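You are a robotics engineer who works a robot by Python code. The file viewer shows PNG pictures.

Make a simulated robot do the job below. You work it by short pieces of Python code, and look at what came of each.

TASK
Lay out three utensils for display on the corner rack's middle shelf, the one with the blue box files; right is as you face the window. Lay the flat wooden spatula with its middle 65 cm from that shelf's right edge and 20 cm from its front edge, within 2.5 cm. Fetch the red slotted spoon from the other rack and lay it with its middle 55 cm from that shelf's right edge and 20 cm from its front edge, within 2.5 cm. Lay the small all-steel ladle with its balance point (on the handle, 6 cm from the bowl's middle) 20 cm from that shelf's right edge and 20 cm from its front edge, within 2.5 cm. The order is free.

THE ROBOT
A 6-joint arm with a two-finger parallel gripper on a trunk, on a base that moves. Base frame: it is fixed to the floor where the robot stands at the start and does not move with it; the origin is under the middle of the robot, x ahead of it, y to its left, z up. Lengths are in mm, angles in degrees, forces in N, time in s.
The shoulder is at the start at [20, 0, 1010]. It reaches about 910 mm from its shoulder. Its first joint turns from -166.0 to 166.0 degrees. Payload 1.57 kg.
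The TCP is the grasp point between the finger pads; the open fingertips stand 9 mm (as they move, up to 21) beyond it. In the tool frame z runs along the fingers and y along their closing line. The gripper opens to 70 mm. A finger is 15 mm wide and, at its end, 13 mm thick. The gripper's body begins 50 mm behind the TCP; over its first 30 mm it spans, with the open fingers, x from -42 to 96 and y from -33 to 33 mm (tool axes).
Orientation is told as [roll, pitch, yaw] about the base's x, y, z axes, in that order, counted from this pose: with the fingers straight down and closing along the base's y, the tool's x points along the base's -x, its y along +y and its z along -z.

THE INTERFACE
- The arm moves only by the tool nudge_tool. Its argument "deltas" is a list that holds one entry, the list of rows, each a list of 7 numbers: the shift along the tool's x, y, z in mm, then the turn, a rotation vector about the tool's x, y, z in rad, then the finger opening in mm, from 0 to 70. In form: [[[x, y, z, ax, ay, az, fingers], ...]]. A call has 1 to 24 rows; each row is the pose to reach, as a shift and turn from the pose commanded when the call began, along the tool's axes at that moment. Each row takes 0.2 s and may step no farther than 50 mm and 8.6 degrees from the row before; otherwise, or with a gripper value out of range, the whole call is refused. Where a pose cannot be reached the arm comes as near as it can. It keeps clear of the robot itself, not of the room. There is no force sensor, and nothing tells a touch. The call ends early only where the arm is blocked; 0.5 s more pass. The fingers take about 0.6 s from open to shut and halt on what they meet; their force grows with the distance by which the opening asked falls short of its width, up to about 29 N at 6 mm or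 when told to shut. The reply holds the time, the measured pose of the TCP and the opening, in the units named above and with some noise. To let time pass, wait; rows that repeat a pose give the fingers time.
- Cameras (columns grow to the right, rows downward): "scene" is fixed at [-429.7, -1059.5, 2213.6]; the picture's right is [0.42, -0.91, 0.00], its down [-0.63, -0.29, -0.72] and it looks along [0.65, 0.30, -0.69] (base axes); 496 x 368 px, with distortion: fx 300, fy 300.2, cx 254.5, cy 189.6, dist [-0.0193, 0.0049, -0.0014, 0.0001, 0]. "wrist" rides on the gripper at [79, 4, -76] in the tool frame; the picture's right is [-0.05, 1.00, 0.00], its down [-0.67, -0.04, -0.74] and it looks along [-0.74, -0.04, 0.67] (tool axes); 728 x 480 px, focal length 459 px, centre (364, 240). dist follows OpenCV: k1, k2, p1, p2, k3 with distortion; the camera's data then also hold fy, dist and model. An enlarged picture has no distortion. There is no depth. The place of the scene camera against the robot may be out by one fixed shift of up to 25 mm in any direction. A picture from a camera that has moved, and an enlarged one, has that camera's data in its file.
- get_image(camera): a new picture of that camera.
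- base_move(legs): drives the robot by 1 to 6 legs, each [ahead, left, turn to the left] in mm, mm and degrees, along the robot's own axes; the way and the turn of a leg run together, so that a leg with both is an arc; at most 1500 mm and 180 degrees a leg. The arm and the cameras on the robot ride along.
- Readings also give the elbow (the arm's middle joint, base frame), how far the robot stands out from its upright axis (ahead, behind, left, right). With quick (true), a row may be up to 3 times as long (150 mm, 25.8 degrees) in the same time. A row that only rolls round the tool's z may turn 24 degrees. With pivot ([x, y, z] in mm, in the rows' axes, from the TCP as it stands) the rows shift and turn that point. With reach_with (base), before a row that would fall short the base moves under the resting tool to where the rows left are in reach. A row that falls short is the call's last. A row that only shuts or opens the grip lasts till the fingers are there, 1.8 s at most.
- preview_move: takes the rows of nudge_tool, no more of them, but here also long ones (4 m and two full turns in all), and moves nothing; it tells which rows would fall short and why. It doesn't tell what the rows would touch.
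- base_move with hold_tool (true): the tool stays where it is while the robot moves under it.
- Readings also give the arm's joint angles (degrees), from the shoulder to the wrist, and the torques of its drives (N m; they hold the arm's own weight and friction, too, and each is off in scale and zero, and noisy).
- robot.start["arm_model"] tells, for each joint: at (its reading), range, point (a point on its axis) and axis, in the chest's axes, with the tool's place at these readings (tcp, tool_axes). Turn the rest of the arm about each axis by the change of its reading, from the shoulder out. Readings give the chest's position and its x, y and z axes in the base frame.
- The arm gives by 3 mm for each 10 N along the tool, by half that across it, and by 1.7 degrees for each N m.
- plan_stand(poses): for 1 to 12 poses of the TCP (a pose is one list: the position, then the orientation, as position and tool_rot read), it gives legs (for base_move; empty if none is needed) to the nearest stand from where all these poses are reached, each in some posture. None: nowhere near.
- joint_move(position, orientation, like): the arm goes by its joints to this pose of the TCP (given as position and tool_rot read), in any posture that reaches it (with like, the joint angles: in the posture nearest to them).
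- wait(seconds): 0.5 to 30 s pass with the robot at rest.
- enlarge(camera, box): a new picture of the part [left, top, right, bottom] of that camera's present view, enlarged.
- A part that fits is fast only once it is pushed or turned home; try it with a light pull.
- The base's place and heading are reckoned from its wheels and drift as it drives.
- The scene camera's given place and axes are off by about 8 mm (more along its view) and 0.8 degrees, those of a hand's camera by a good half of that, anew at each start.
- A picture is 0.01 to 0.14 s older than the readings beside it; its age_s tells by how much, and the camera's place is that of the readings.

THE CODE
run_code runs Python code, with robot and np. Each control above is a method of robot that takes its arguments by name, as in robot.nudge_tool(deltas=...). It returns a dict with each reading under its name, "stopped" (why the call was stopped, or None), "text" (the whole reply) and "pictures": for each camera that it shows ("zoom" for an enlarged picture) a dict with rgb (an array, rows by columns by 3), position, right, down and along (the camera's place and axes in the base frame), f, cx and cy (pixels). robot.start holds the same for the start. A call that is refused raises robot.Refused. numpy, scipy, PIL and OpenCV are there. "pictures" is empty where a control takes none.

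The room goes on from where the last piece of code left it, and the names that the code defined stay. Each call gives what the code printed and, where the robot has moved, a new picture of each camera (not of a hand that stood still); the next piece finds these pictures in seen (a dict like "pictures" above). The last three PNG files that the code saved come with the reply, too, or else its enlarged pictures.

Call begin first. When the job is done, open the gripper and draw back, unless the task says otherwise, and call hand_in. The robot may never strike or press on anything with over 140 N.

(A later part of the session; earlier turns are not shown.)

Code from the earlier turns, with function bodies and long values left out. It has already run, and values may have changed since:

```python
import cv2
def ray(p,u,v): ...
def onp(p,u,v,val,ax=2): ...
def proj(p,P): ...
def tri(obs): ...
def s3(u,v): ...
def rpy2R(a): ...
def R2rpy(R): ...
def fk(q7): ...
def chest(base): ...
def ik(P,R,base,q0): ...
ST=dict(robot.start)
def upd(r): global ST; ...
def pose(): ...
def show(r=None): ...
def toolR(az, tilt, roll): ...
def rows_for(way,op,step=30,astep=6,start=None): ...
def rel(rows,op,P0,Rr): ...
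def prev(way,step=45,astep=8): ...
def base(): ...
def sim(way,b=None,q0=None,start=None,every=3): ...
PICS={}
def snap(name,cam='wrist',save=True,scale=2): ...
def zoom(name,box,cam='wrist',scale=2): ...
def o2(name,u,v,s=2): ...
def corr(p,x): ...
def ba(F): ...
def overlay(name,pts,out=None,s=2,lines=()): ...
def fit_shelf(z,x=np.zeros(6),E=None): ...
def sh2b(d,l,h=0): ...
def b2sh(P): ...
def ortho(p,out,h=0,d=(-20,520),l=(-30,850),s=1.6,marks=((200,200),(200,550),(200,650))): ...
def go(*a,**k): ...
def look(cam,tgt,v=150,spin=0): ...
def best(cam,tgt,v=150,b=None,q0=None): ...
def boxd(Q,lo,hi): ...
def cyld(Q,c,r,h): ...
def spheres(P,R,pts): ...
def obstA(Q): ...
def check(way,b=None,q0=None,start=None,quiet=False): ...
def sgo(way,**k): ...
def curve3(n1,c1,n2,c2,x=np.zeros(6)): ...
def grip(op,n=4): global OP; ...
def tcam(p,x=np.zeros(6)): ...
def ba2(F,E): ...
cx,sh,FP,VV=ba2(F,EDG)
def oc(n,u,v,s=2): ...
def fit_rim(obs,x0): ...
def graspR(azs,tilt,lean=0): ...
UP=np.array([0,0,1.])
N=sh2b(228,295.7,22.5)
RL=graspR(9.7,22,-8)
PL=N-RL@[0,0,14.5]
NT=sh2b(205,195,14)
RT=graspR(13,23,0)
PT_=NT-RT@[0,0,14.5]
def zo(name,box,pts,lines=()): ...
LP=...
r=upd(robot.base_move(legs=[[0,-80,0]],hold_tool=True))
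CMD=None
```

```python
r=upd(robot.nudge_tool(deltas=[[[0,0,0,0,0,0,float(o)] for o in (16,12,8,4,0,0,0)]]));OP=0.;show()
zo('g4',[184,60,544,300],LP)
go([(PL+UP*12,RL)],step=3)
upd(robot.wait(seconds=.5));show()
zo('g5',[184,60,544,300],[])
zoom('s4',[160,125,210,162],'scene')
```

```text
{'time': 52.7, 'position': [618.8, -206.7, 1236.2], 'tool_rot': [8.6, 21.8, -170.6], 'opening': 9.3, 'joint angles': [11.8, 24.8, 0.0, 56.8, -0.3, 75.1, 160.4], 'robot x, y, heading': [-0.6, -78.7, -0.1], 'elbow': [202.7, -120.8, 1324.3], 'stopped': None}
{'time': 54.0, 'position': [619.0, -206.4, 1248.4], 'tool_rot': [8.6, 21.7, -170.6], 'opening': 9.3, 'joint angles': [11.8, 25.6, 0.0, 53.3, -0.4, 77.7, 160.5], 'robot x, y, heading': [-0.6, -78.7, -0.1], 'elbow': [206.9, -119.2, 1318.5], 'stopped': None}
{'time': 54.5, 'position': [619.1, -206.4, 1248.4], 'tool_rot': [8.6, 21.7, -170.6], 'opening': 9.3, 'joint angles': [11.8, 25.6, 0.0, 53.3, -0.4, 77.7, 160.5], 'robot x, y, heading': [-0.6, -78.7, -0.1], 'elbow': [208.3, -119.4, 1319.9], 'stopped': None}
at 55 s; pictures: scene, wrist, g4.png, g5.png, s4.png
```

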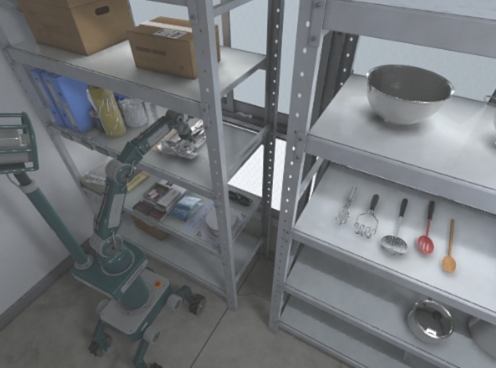

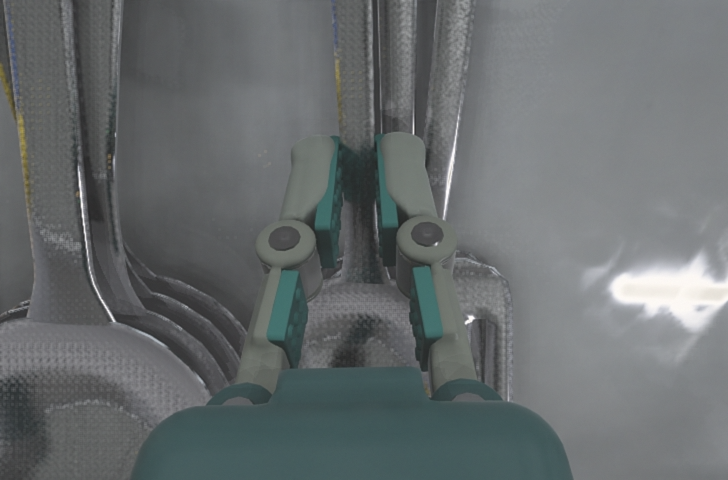

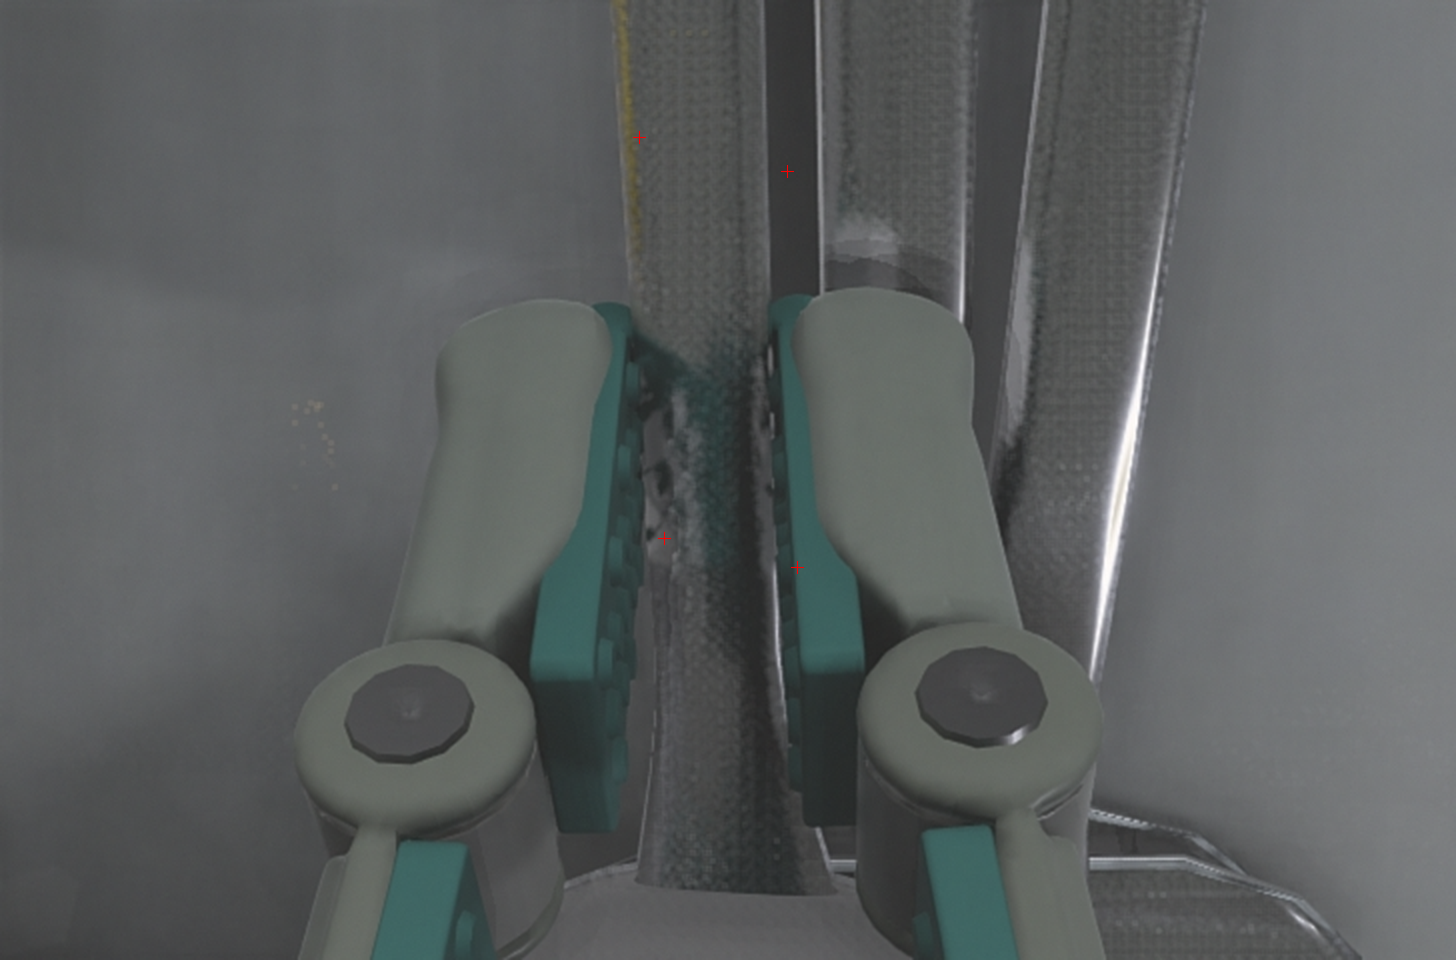

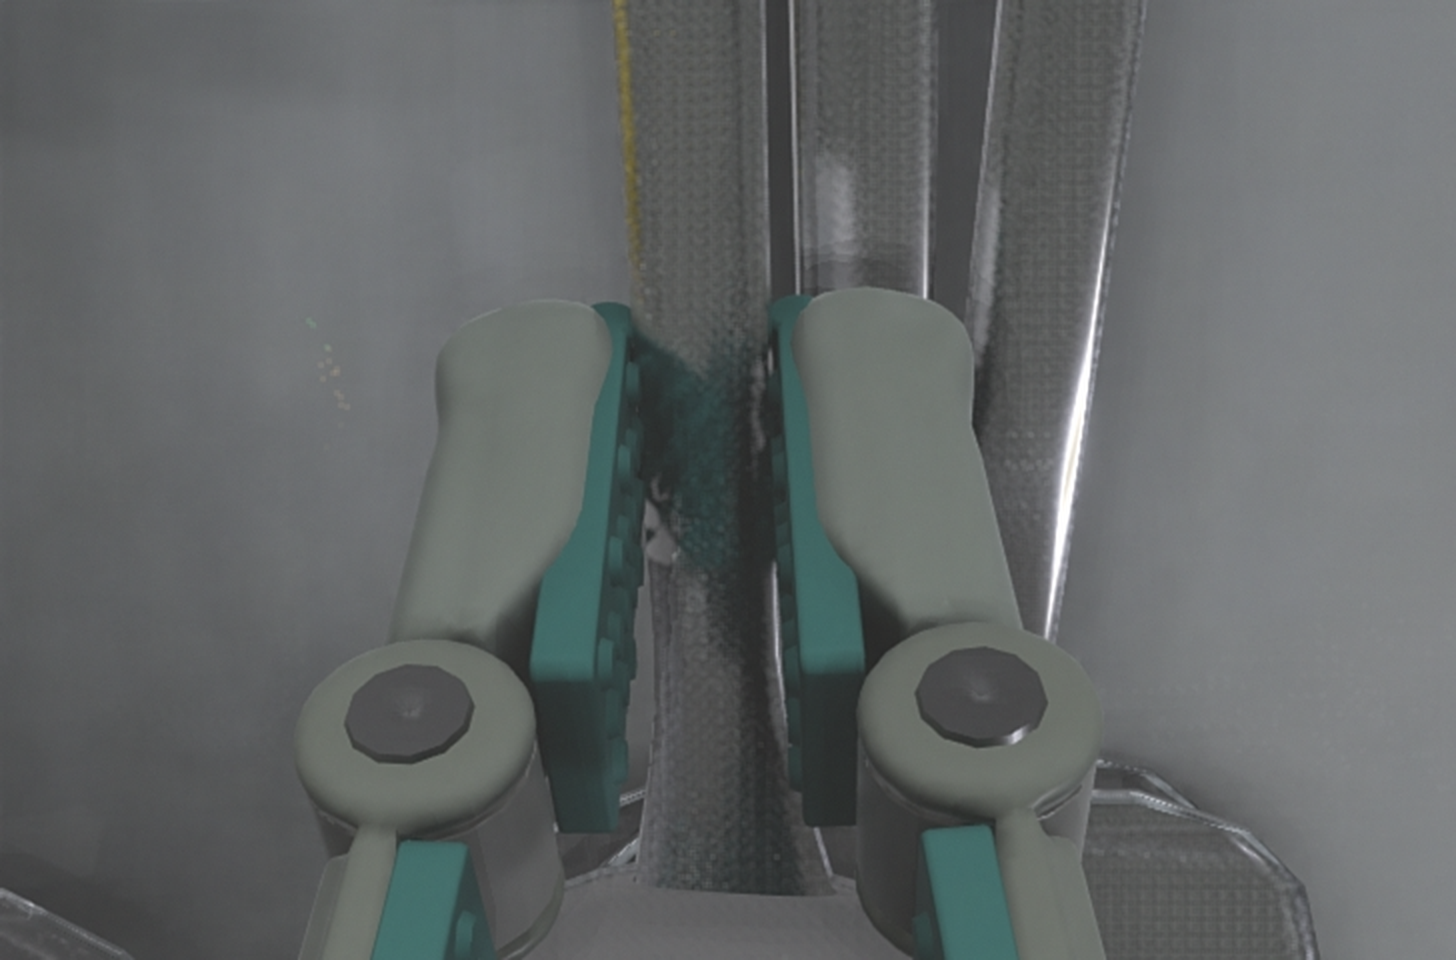

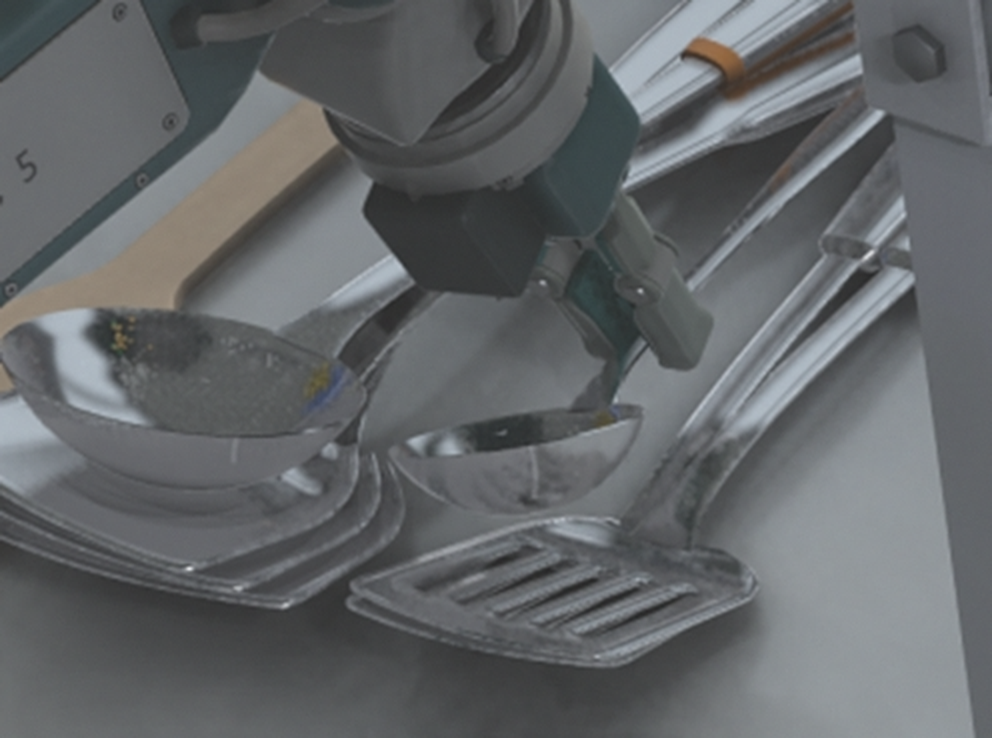

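```python
NT=sh2b(205,195,14);RT=graspR(13,22,6);PT_=NT-RT@[0,0,14.5]
print(check([(PL+UP*38,RL),(PT_+UP*46,RT),(PT_,RT),(PT_+UP*55,RT)]))
sgo([(PL+UP*38,RL),(PT_+UP*46,RT),(PT_+UP*16,RT)],step=10,astep=2)
upd(robot.wait(seconds=.5));show();print(pose()[0]-CMD[0])
zo('g6',[184,60,544,300],[])
zoom('s5',[168,125,228,170],'scene')
```

```text
end q [ 27.2  44.1  15.4  18.3 105.2 151.4] clear {'board': (37, 'knuckle'), 'upper': (77, 'wrist')}
True
end q [ 27.2  33.6  41.5  17.6  90.3 146.6] clear {'board': (53, 'knuckle')}
{'time': 58.3, 'position': [590.6, -309.7, 1244.7], 'tool_rot': [-6.5, 21.8, -172.8], 'opening': 9.3, 'joint angles': [27.3, 32.8, 0.0, 42.3, 17.6, 90.1, 146.6], 'robot x, y, heading': [-0.6, -78.7, -0.1], 'elbow': [223.8, -186.0, 1291.8], 'stopped': None}
{'time': 58.8, 'position': [590.6, -309.6, 1245.0], 'tool_rot': [-6.5, 21.8, -172.8], 'opening': 9.3, 'joint angles': [27.3, 32.8, 0.0, 42.2, 17.5, 90.2, 146.6], 'robot x, y, heading': [-0.6, -78.7, -0.1], 'elbow': [223.8, -186.0, 1291.8], 'stopped': None}
[ 0.1 -0.9  1.1]
at 59 s; pictures: scene, wrist, g6.png, s5.png
```

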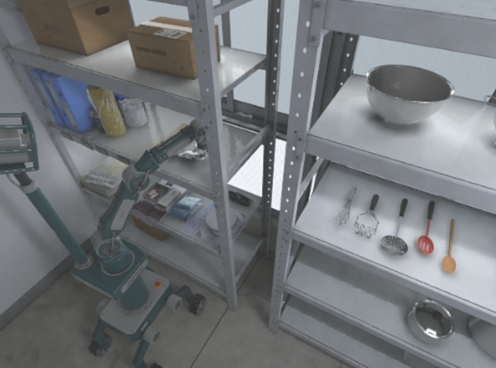

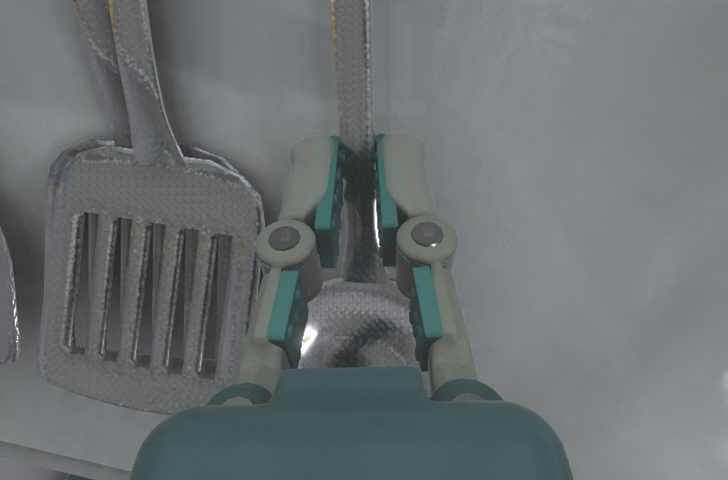

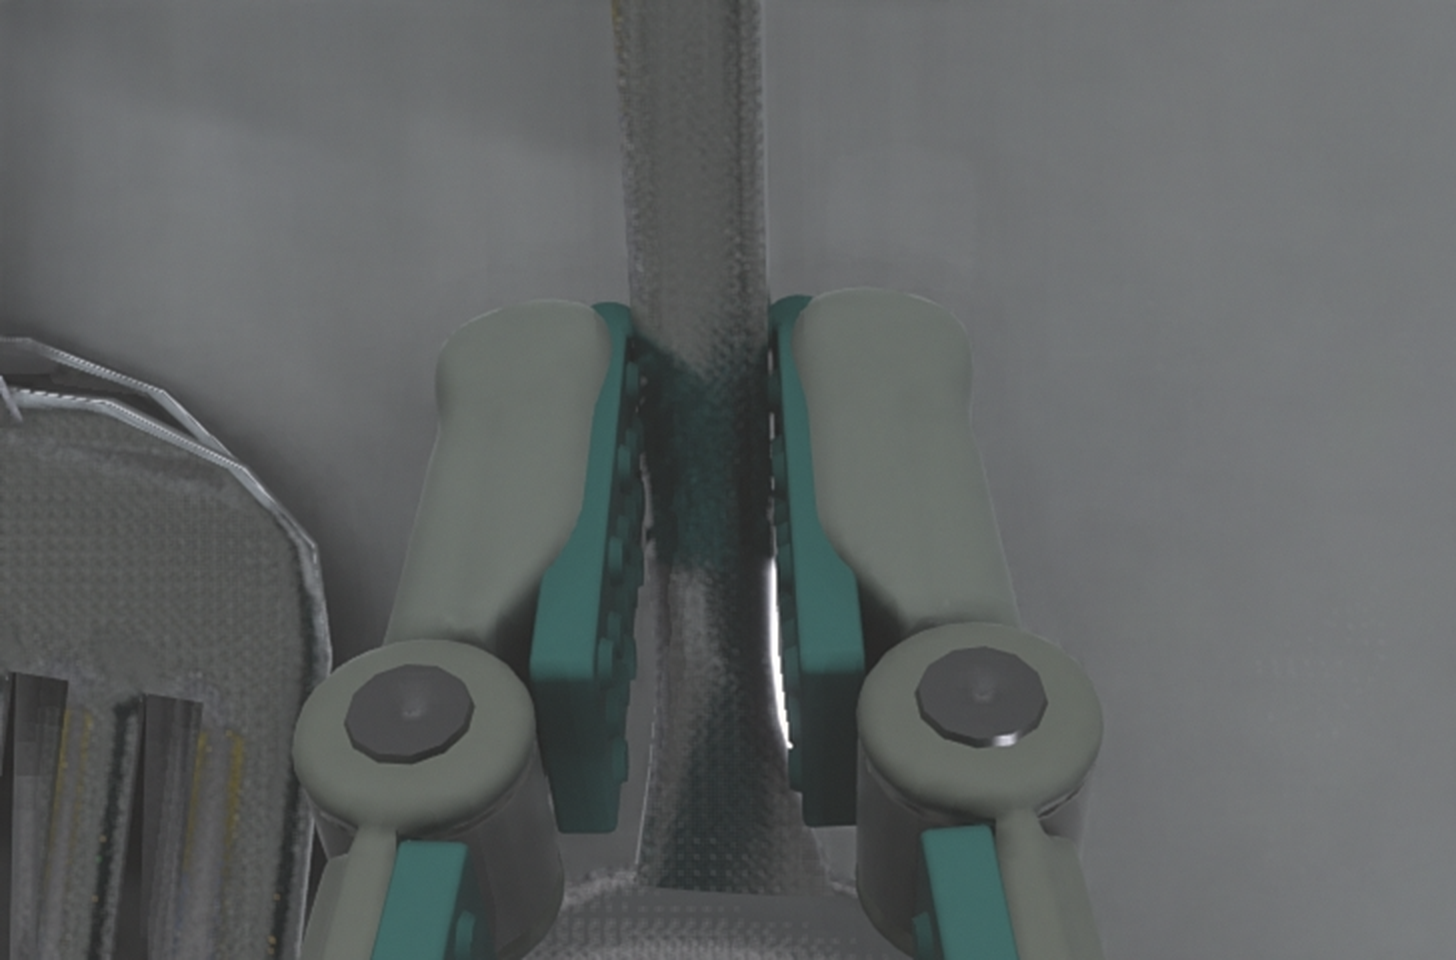

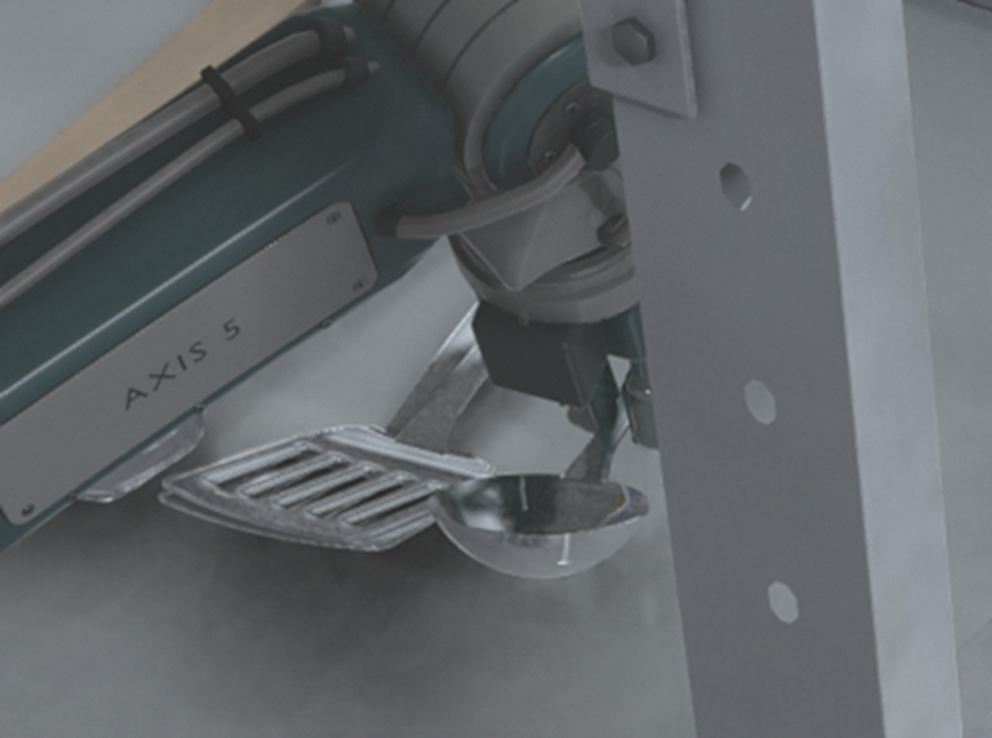

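```python
def gray(p): return cv2.cvtColor(np.ascontiguousarray(p['rgb']),cv2.COLOR_RGB2GRAY).astype('f4')
def track(a,b,box,m=25):
    x0,y0,x1,y1=box;t=a[y0:y1,x0:x1];X0,Y0=max(x0-m,0),max(y0-m,0);s=b[Y0:y1+m,X0:x1+m]
    r=cv2.matchTemplate(s,t,cv2.TM_CCOEFF_NORMED);_,mx,_,(i,j)=cv2.minMaxLoc(r)
    def sub(v,k): return 0 if k<=0 or k>=len(v)-1 else .5*(v[k-1]-v[k+1])/(v[k-1]-2*v[k]+v[k+1])
    return round(float(X0+i-x0+sub(r[j],i)),2),round(float(Y0+j-y0+sub(r[:,i],j)),2),round(mx,2)
def ez(cam,box): return robot.enlarge(camera=cam,box=box)['pictures']['zoom']
a=gray(PICS['s5']);w=gray(PICS['g6'])
for dz in (12,10,8,6,4,2):
    go([(PT_+UP*dz,RT)],step=4,verbose=False);upd(robot.wait(seconds=.5))
    b=gray(ez('scene',[168,125,228,170]));w2=gray(ez('wrist',[184,60,544,300]))
    print(dz,(pose()[0]-PT_),ST['opening'],track(a,b,(235,238,325,292),30),track(w,w2,(300,420,430,465),12),ST['joint torques'])
zo('g7',[184,60,544,300],[])
zoom('s6',[168,125,228,170],'scene')
```

```text
12 [ 1.3 -1.1 12.5] 9.3 (0.67, 4.82, 0.97) (0.02, -0.06, 0.95) [-0.84, -22.59, -0.49, -9.07, 0.43, -0.48, -0.03]
10 [-0.1 -0.2 11.5] 9.3 (0.42, 8.7, 0.95) (-0.0, -0.13, 0.92) [-0.46, -21.9, -0.59, -8.59, 0.42, -0.42, 0.04]
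8 [-0.4 -0.6  8.2] 9.3 (0.56, 11.06, 0.85) (-0.0, -0.1, 0.88) [-0.64, -21.84, -0.33, -8.79, 0.44, -0.47, 0.02]
6 [-1.  -1.3  5.6] 9.3 (0.98, 13.43, 0.91) (-0.0, -0.13, 0.83) [-0.6, -21.62, -0.7, -8.6, 0.5, -0.55, 0.03]
4 [-0.9 -0.1  4.7] 9.3 (1.05, 15.63, 0.9) (0.01, -0.16, 0.8) [-0.62, -22.24, -0.36, -8.74, 0.47, -0.45, 0.0]
2 [-1.6 -1.9  2.1] 9.3 (1.17, 17.83, 0.88) (0.04, -0.17, 0.76) [-0.72, -21.84, -0.44, -8.99, 0.46, -0.46, -0.01]
at 65 s; pictures: scene, wrist, g7.png, s6.png
```

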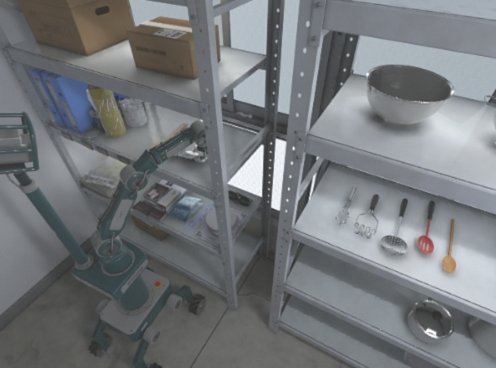

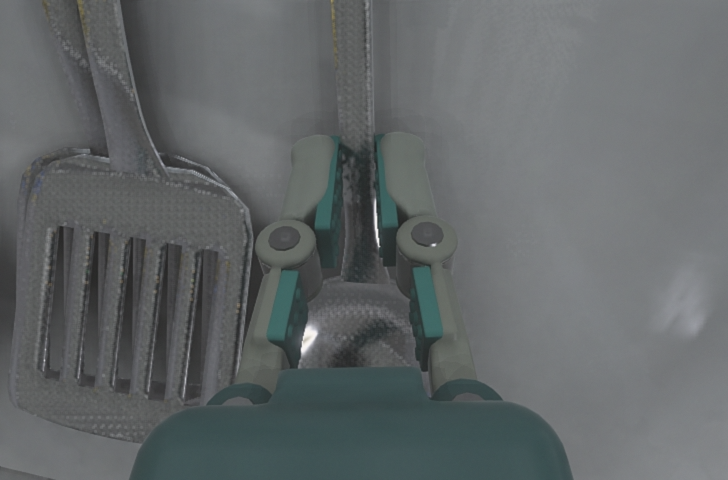

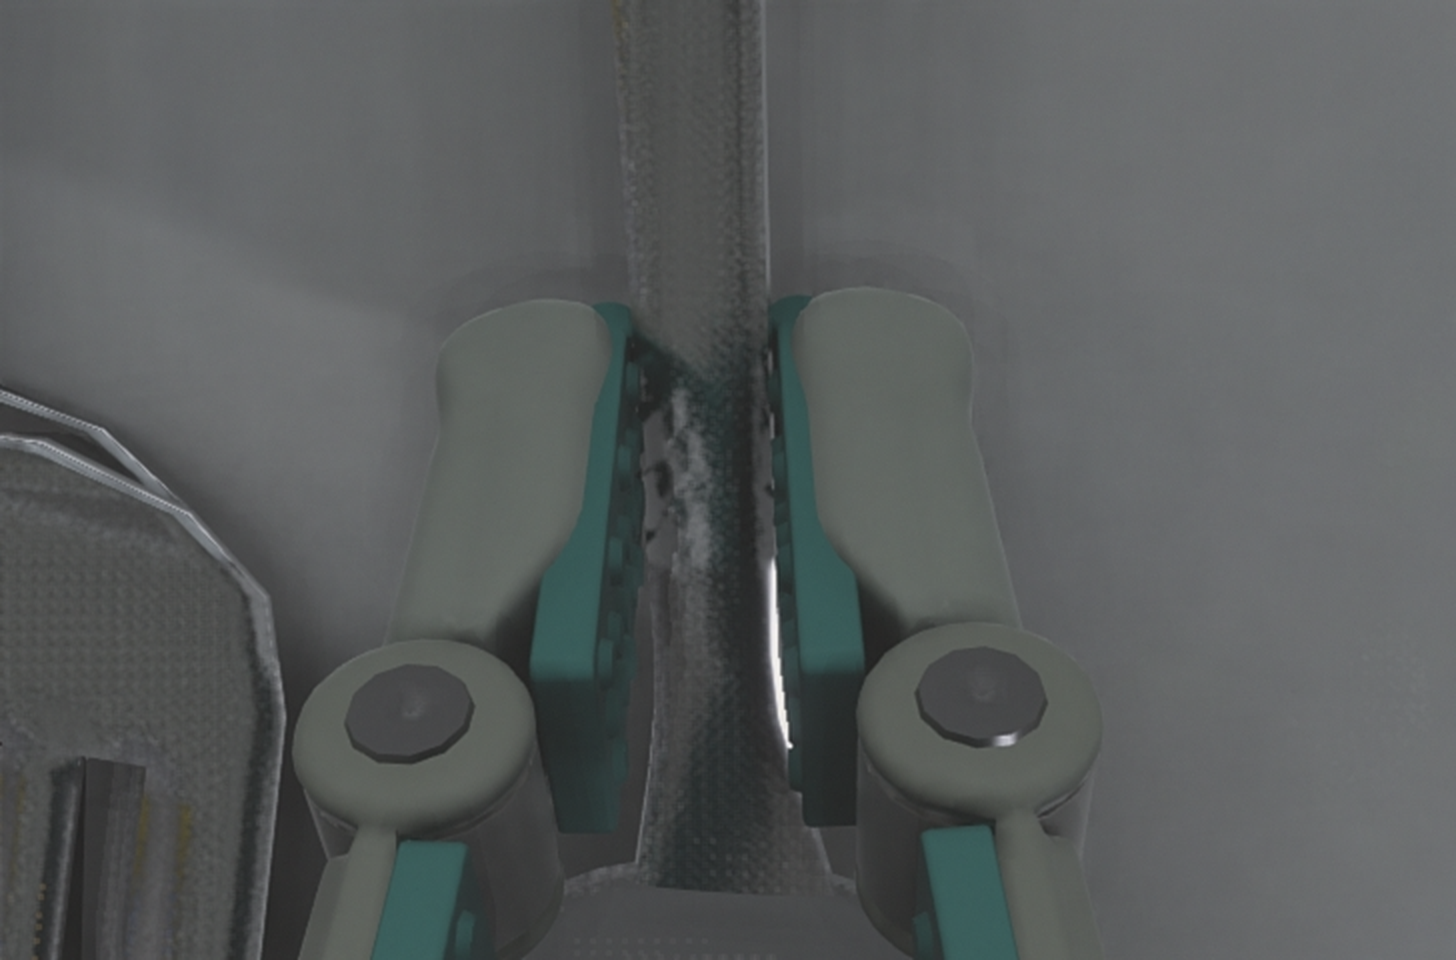

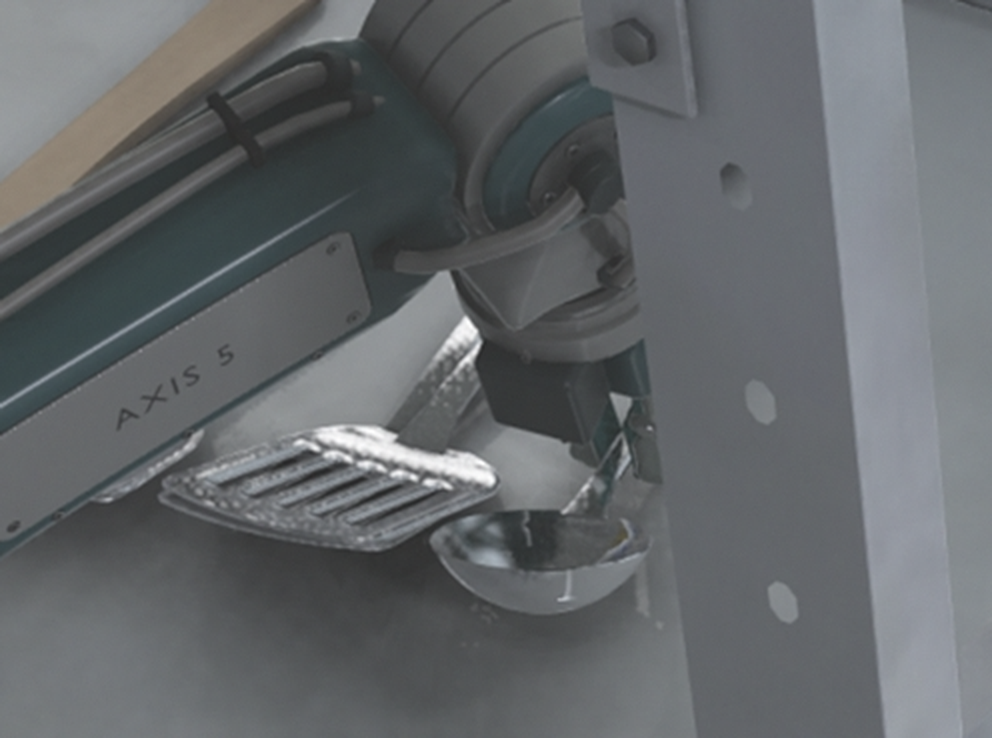

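```python
a=gray(PICS['s6']);w=gray(PICS['g7']);last=0
for dz in (.5,-1,-2.5,-4):
    go([(PT_+UP*dz,RT)],step=4,verbose=False);upd(robot.wait(seconds=.5))
    b=gray(ez('scene',[168,125,228,170]));w2=gray(ez('wrist',[184,60,544,300]))
    t1=track(a,b,(235,256,325,310),12);t2=track(w,w2,(300,420,430,465),12)
    print(dz,(pose()[0]-PT_),ST['opening'],t1,t2,ST['joint torques'])
    if t1[1]-last<.8 or abs(t2[1])>.8: break
    last=t1[1]
zo('g8',[184,60,544,300],[])
zoom('s7',[168,125,228,170],'scene')
```

```text
0.5 [ 0.6 -0.9  1.6] 9.3 (0.23, 2.2, 0.98) (-0.04, -0.04, 0.98) [-0.24, -21.77, -0.65, -8.49, 0.44, -0.44, -0.02]
-1 [ 1.  -1.2  0.5] 9.3 (1.78, 4.1, 0.97) (-0.04, -0.05, 0.97) [-0.67, -22.2, -0.82, -8.7, 0.41, -0.37, 0.02]
-2.5 [-1.3 -1.5 -2.3] 9.3 (1.56, 5.93, 0.87) (0.04, -0.26, 0.95) [-0.49, -21.89, -0.55, -8.75, 0.4, -0.45, 0.01]
-4 [-0.  -0.4 -3.1] 9.3 (1.3, 7.84, 0.86) (0.19, -0.87, 0.92) [-0.72, -20.35, -0.6, -8.47, 0.3, -0.12, 0.02]
at 69 s; pictures: scene, wrist, g8.png, s7.png
```

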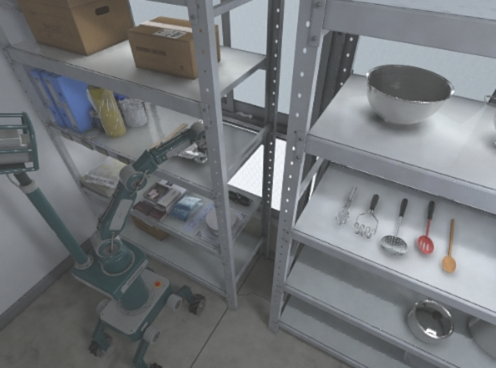

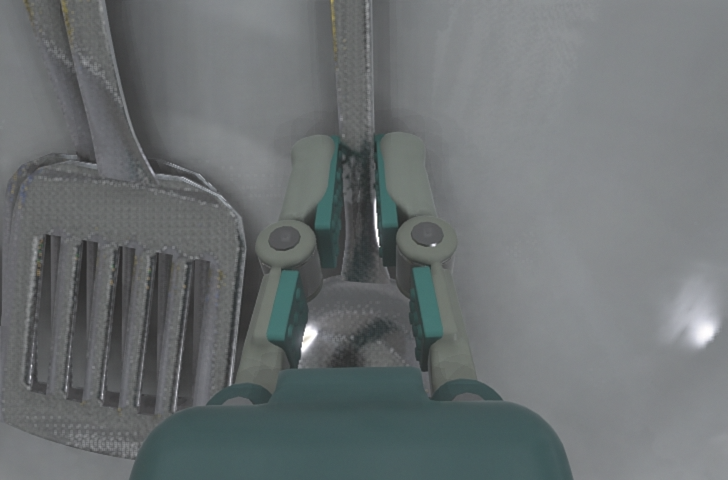

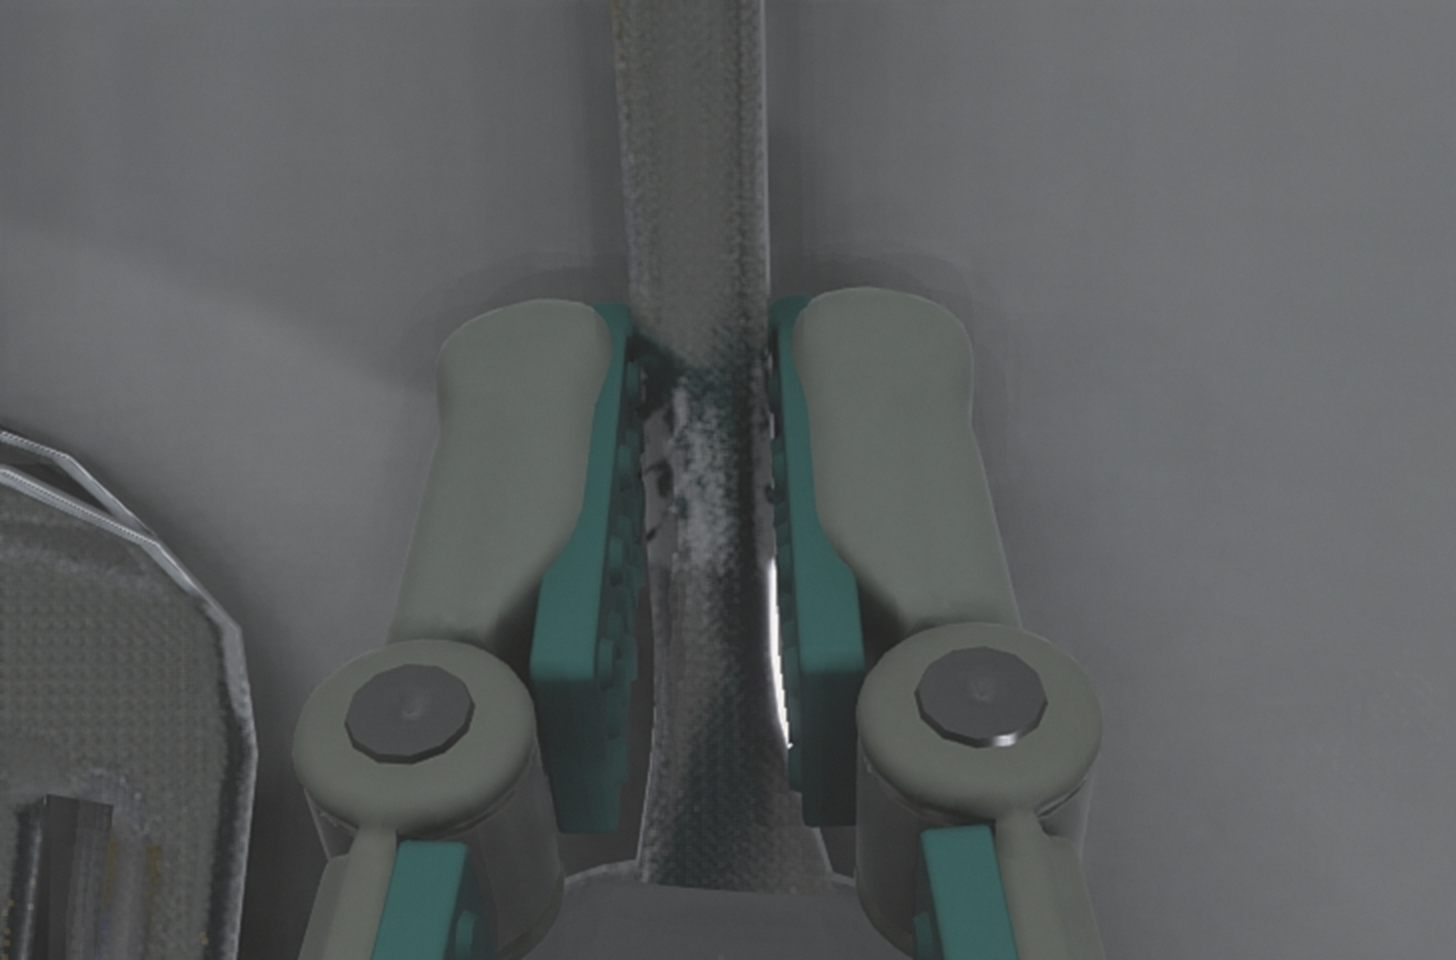

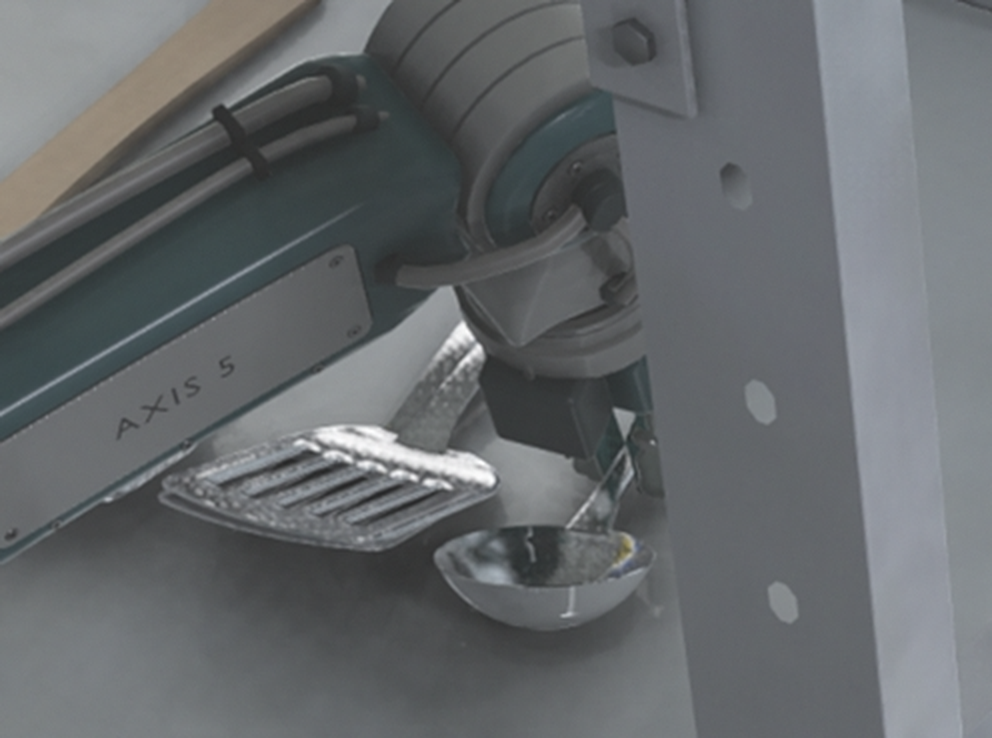

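```python
go([(PT_+UP*-3.3,RT)],step=4,verbose=False)
r=upd(robot.nudge_tool(deltas=[[[0,0,0,0,0,0,float(o)] for o in (4,8,12,16,20,24,24)]]));OP=24.;show()
upd(robot.wait(seconds=1))
zoom('s8',[168,125,228,170],'scene')
go([(PT_+UP*40,RT)],step=8)
sgo([look(sh2b(130,230,260),sh2b(250,200,10),190,0)])
upd(robot.wait(seconds=.5));grip(70)
snap('w10');ortho(corr(PICS['w10'],cx),'o10',h=12,l=(-30,520),s=2)
```

```text
{'time': 71.0, 'position': [590.5, -309.3, 1224.8], 'tool_rot': [-6.6, 21.6, -172.8], 'opening': 23.7, 'joint angles': [27.3, 31.0, 0.0, 48.4, 17.6, 86.1, 145.3], 'robot x, y, heading': [-0.5, -78.7, -0.1], 'elbow': [214.9, -180.8, 1300.9], 'stopped': None}
{'time': 73.7, 'position': [589.7, -308.7, 1267.1], 'tool_rot': [-6.6, 21.6, -172.8], 'opening': 23.7, 'joint angles': [27.2, 36.2, 0.0, 32.4, 17.6, 96.5, 148.7], 'robot x, y, heading': [-0.5, -78.7, -0.1], 'elbow': [237.0, -192.9, 1281.0], 'stopped': None}
end q [ 21.6   1.7  85.3   9.7  25.1 166.6] clear {}
{'time': 75.8, 'position': [563.5, -280.7, 1357.9], 'tool_rot': [6.8, 68.2, 170.0], 'opening': 23.7, 'joint angles': [21.6, 1.3, 0.0, 85.3, 9.4, 25.5, 167.2], 'robot x, y, heading': [-0.6, -78.7, -0.1], 'elbow': [63.4, -98.6, 1373.5], 'stopped': None}
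at 78 s; pictures: scene, wrist, s8.png, w10.png, o10.png
```

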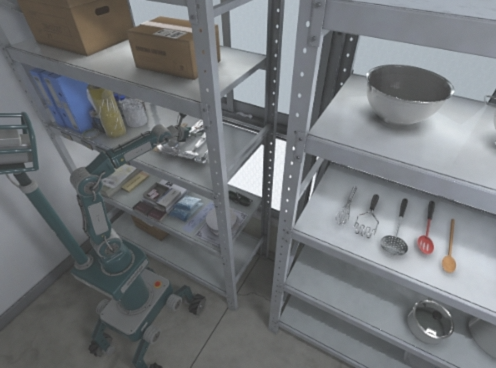

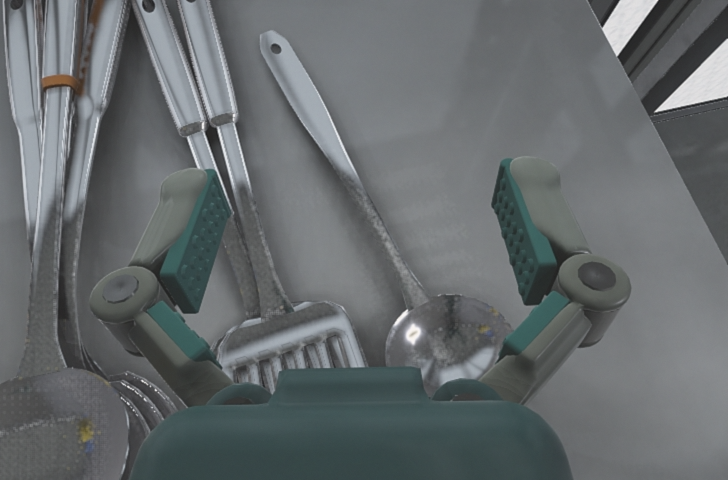

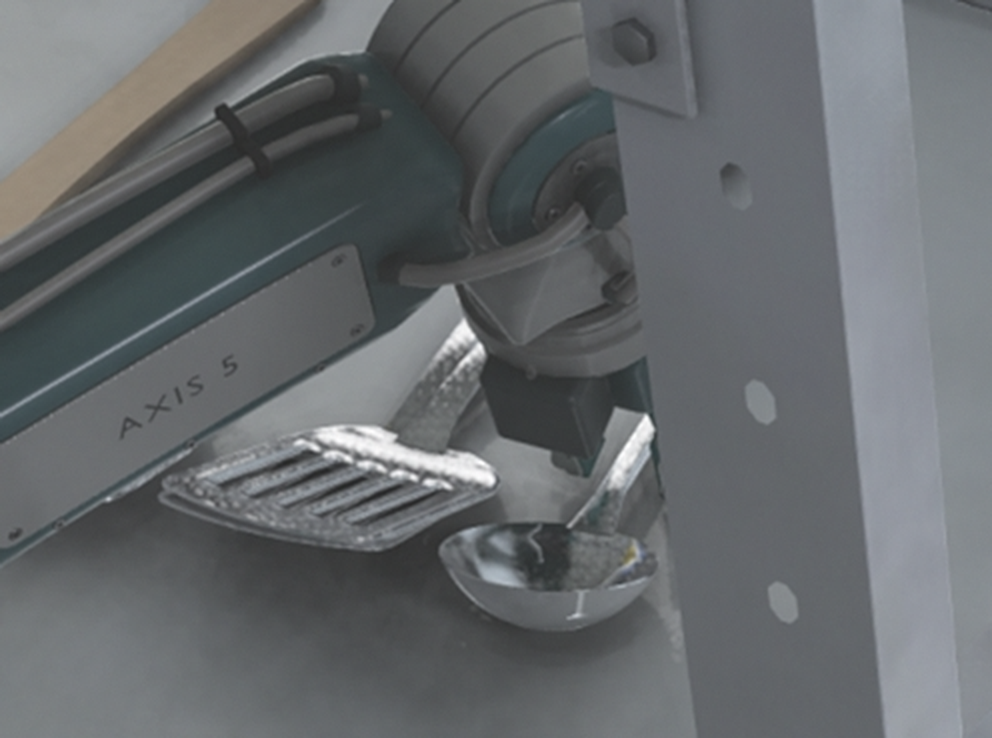

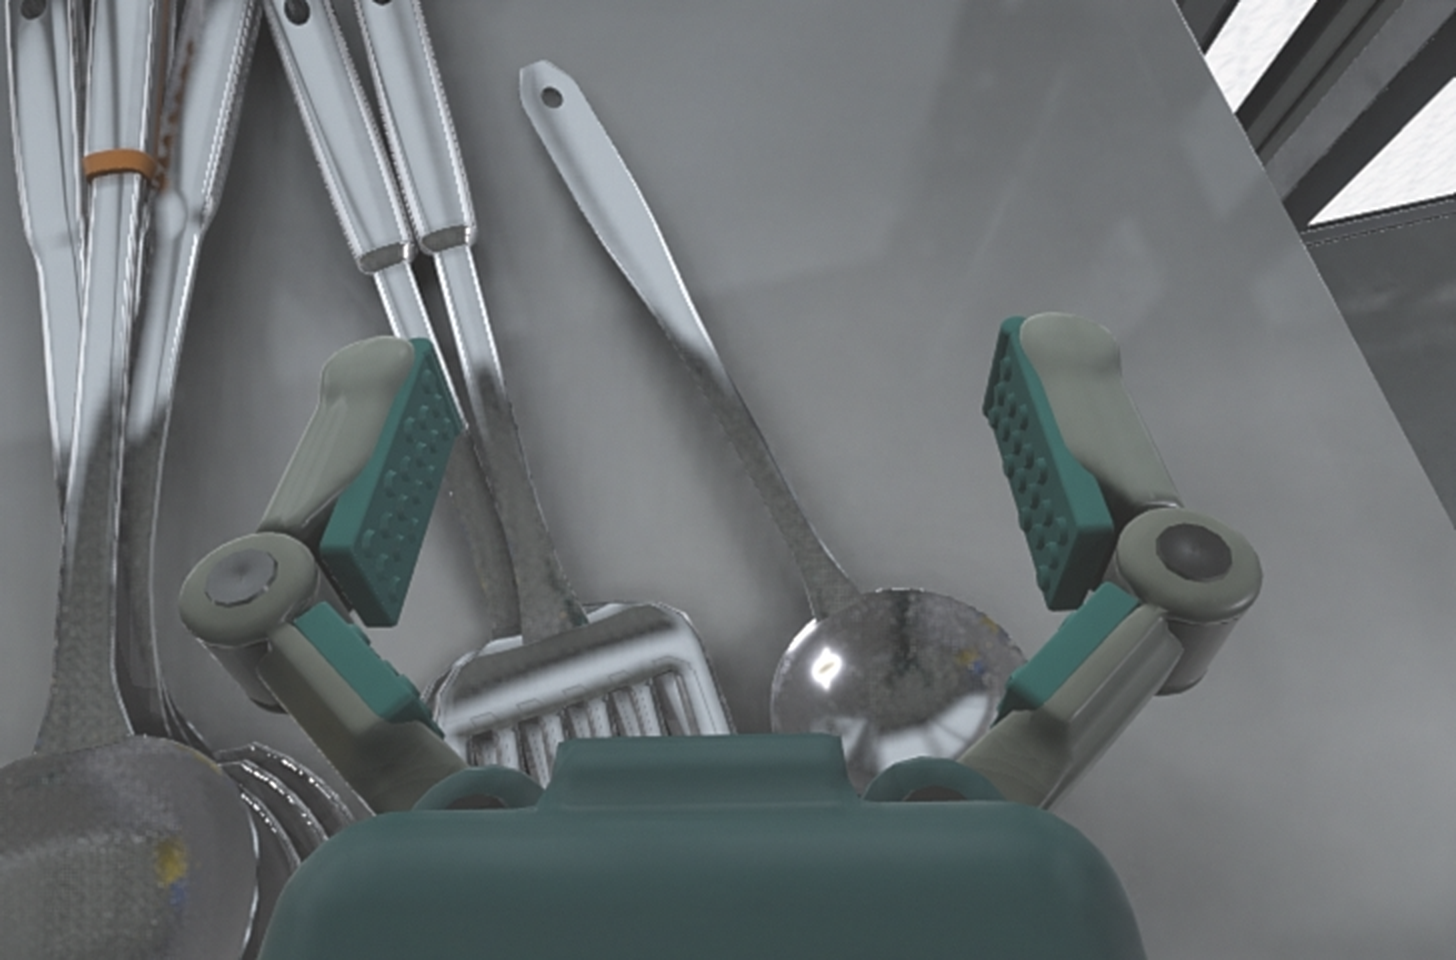

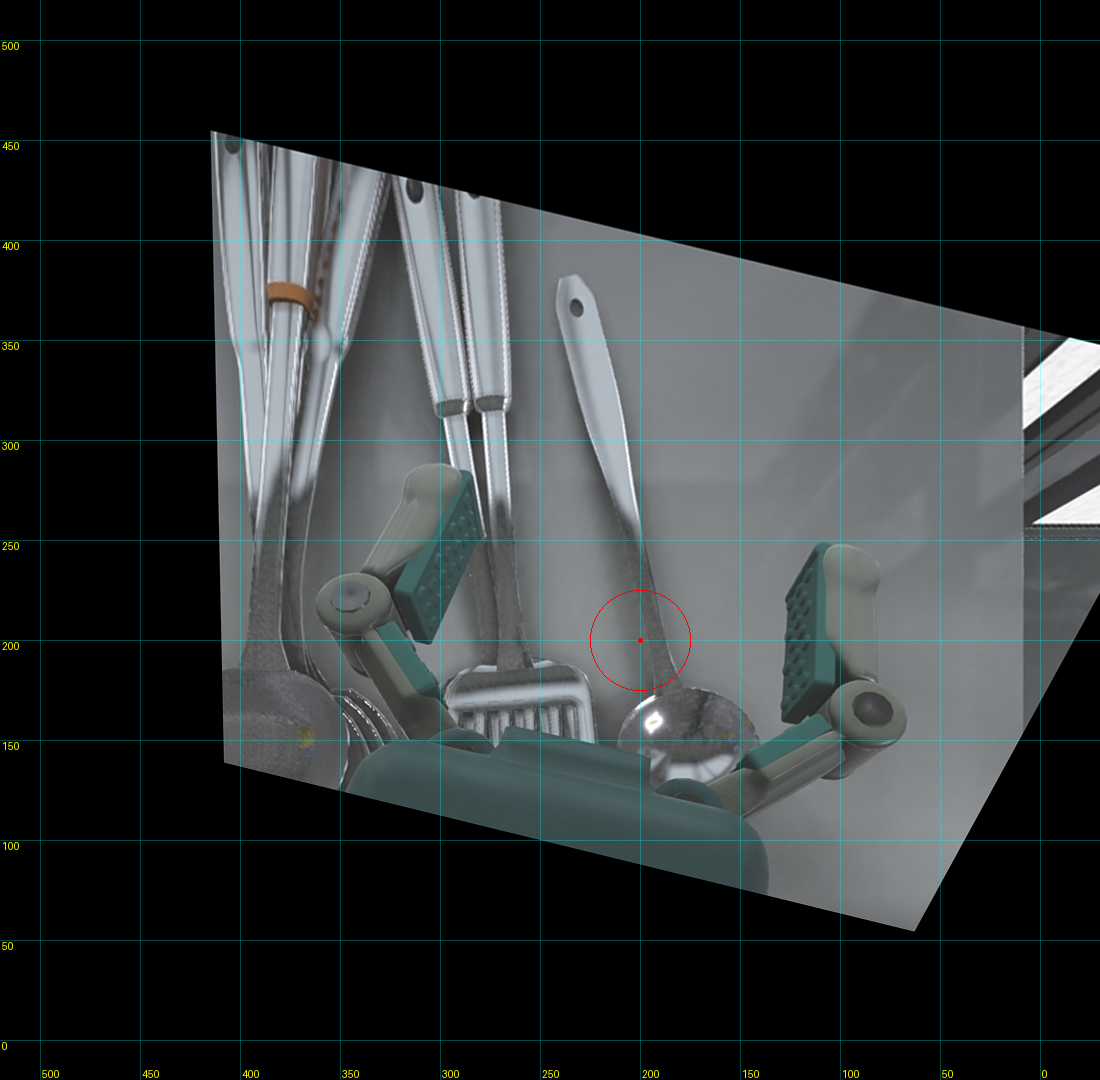

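```python
def bmove(legs,hold=False):
    global CMD
    r=upd(robot.base_move(legs=legs,hold_tool=True) if hold else robot.base_move(legs=legs));CMD=None;show()
    if r['stopped']: print(r['text']);raise RuntimeError('base stopped')
zoom('sb2',[140,105,220,165],'scene')
bmove([[12,195,0]])
best(sh2b(130,500,260),sh2b(245,470,5),170)
sgo([look(sh2b(130,500,260),sh2b(245,470,5),170,0)])
upd(robot.wait(seconds=.5))
snap('w11');ortho(corr(PICS['w11'],cx),'o11',h=6,l=(250,800),s=2)
```

```text
{'time': 79.9, 'position': [576.2, -79.0, 1358.5], 'tool_rot': [7.3, 68.0, 170.4], 'opening': 69.7, 'joint angles': [21.5, 1.3, 0.0, 85.3, 9.3, 25.6, 167.2], 'robot x, y, heading': [11.2, 118.6, 0.0], 'elbow': [74.9, 100.3, 1369.2], 'stopped': None}
-60 [167.7 479.3 156.7] [26.9 10.9 67.9 44.3 66.5 94.5] 0.0 wr [ 27.8 406.9 264.9] elb [-287.2  544.3  158.2]
-45 [165.9 481.7 155.7] [ 24.6   5.5  76.7  41.8  53.2 106.7] 0.0 wr [  8.7 433.6 253.2] elb [-316.7  560.4  166.7]
-30 [164.8 484.5 154.8] [ 21.    1.6  82.8  33.7  40.9 124.6] 0.0 wr [ -3.  465.2 244.2] elb [-338.7  572.1  170.8]
-15 [164.5 487.6 154.3] [ 16.4  -0.6  86.2  15.7  31.9 152.6] 0.0 wr [ -6.7 499.4 238.4] elb [-351.4  579.1  172.4]
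0 [164.8 490.7 154.1] [ 14.8  -1.3  87.6   5.1  28.9 172. ] 20.5 wr [ -7.7 510.4 234.2] elb [-355.2  580.8  172.7]
15 [165.9 493.7 154.3] [ 16.9  -2.2  90.7  13.3  24.5 172. ] 63.0 wr [-14.6 497.5 221.2] elb [-361.2  581.1  173.2]
30 [167.7 496.2 154.8] [ 18.1  -3.5  95.7  23.1  16.5 172. ] 103.4 wr [-21.6 491.3 197.6] elb [-368.8  582.6  173.6]
45 [170.  498.2 155.6] [ -0.5   8.8  72.7 131.7 -61.8  76.4] 0.0 wr [ 55.7 616.5 252.9] elb [-291.6  593.   161.9]
60 [172.6 499.6 156.6] [ -2.   15.   62.5 131.2 -75.   86.3] 0.0 wr [ 85.3 630.9 264.5] elb [-254.3  599.   149.8]
bad [ 575.1  -55.6 1357.2] [ 18.6   0.5  86.1   4.8  26.5 172. ] 4.5
bad [ 574.   -32.2 1355.9] [ 16.7  -0.5  86.9   4.9  27.7 172. ] 12.4
bad [ 572.9   -8.9 1354.6] [ 14.8  -1.3  87.6   5.1  28.9 172. ] 20.5
end q [ 14.8  -1.3  87.6   5.1  28.9 172. ] clear {}
Traceback (most recent call last):
  File "code30", line 9, in <module>
    sgo([look(sh2b(130,500,260),sh2b(245,470,5),170,0)])
    ~~~^^^^^^^^^^^^^^^^^^^^^^^^^^^^^^^^^^^^^^^^^^^^^^^^^
  File "code15", line 29, in sgo
    if not check(way): raise RuntimeError('check failed')
                       ^^^^^^^^^^^^^^^^^^^^^^^^^^^^^^^^^^
RuntimeError: check failed
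at 80 s; pictures: scene, wrist, sb2.png
```

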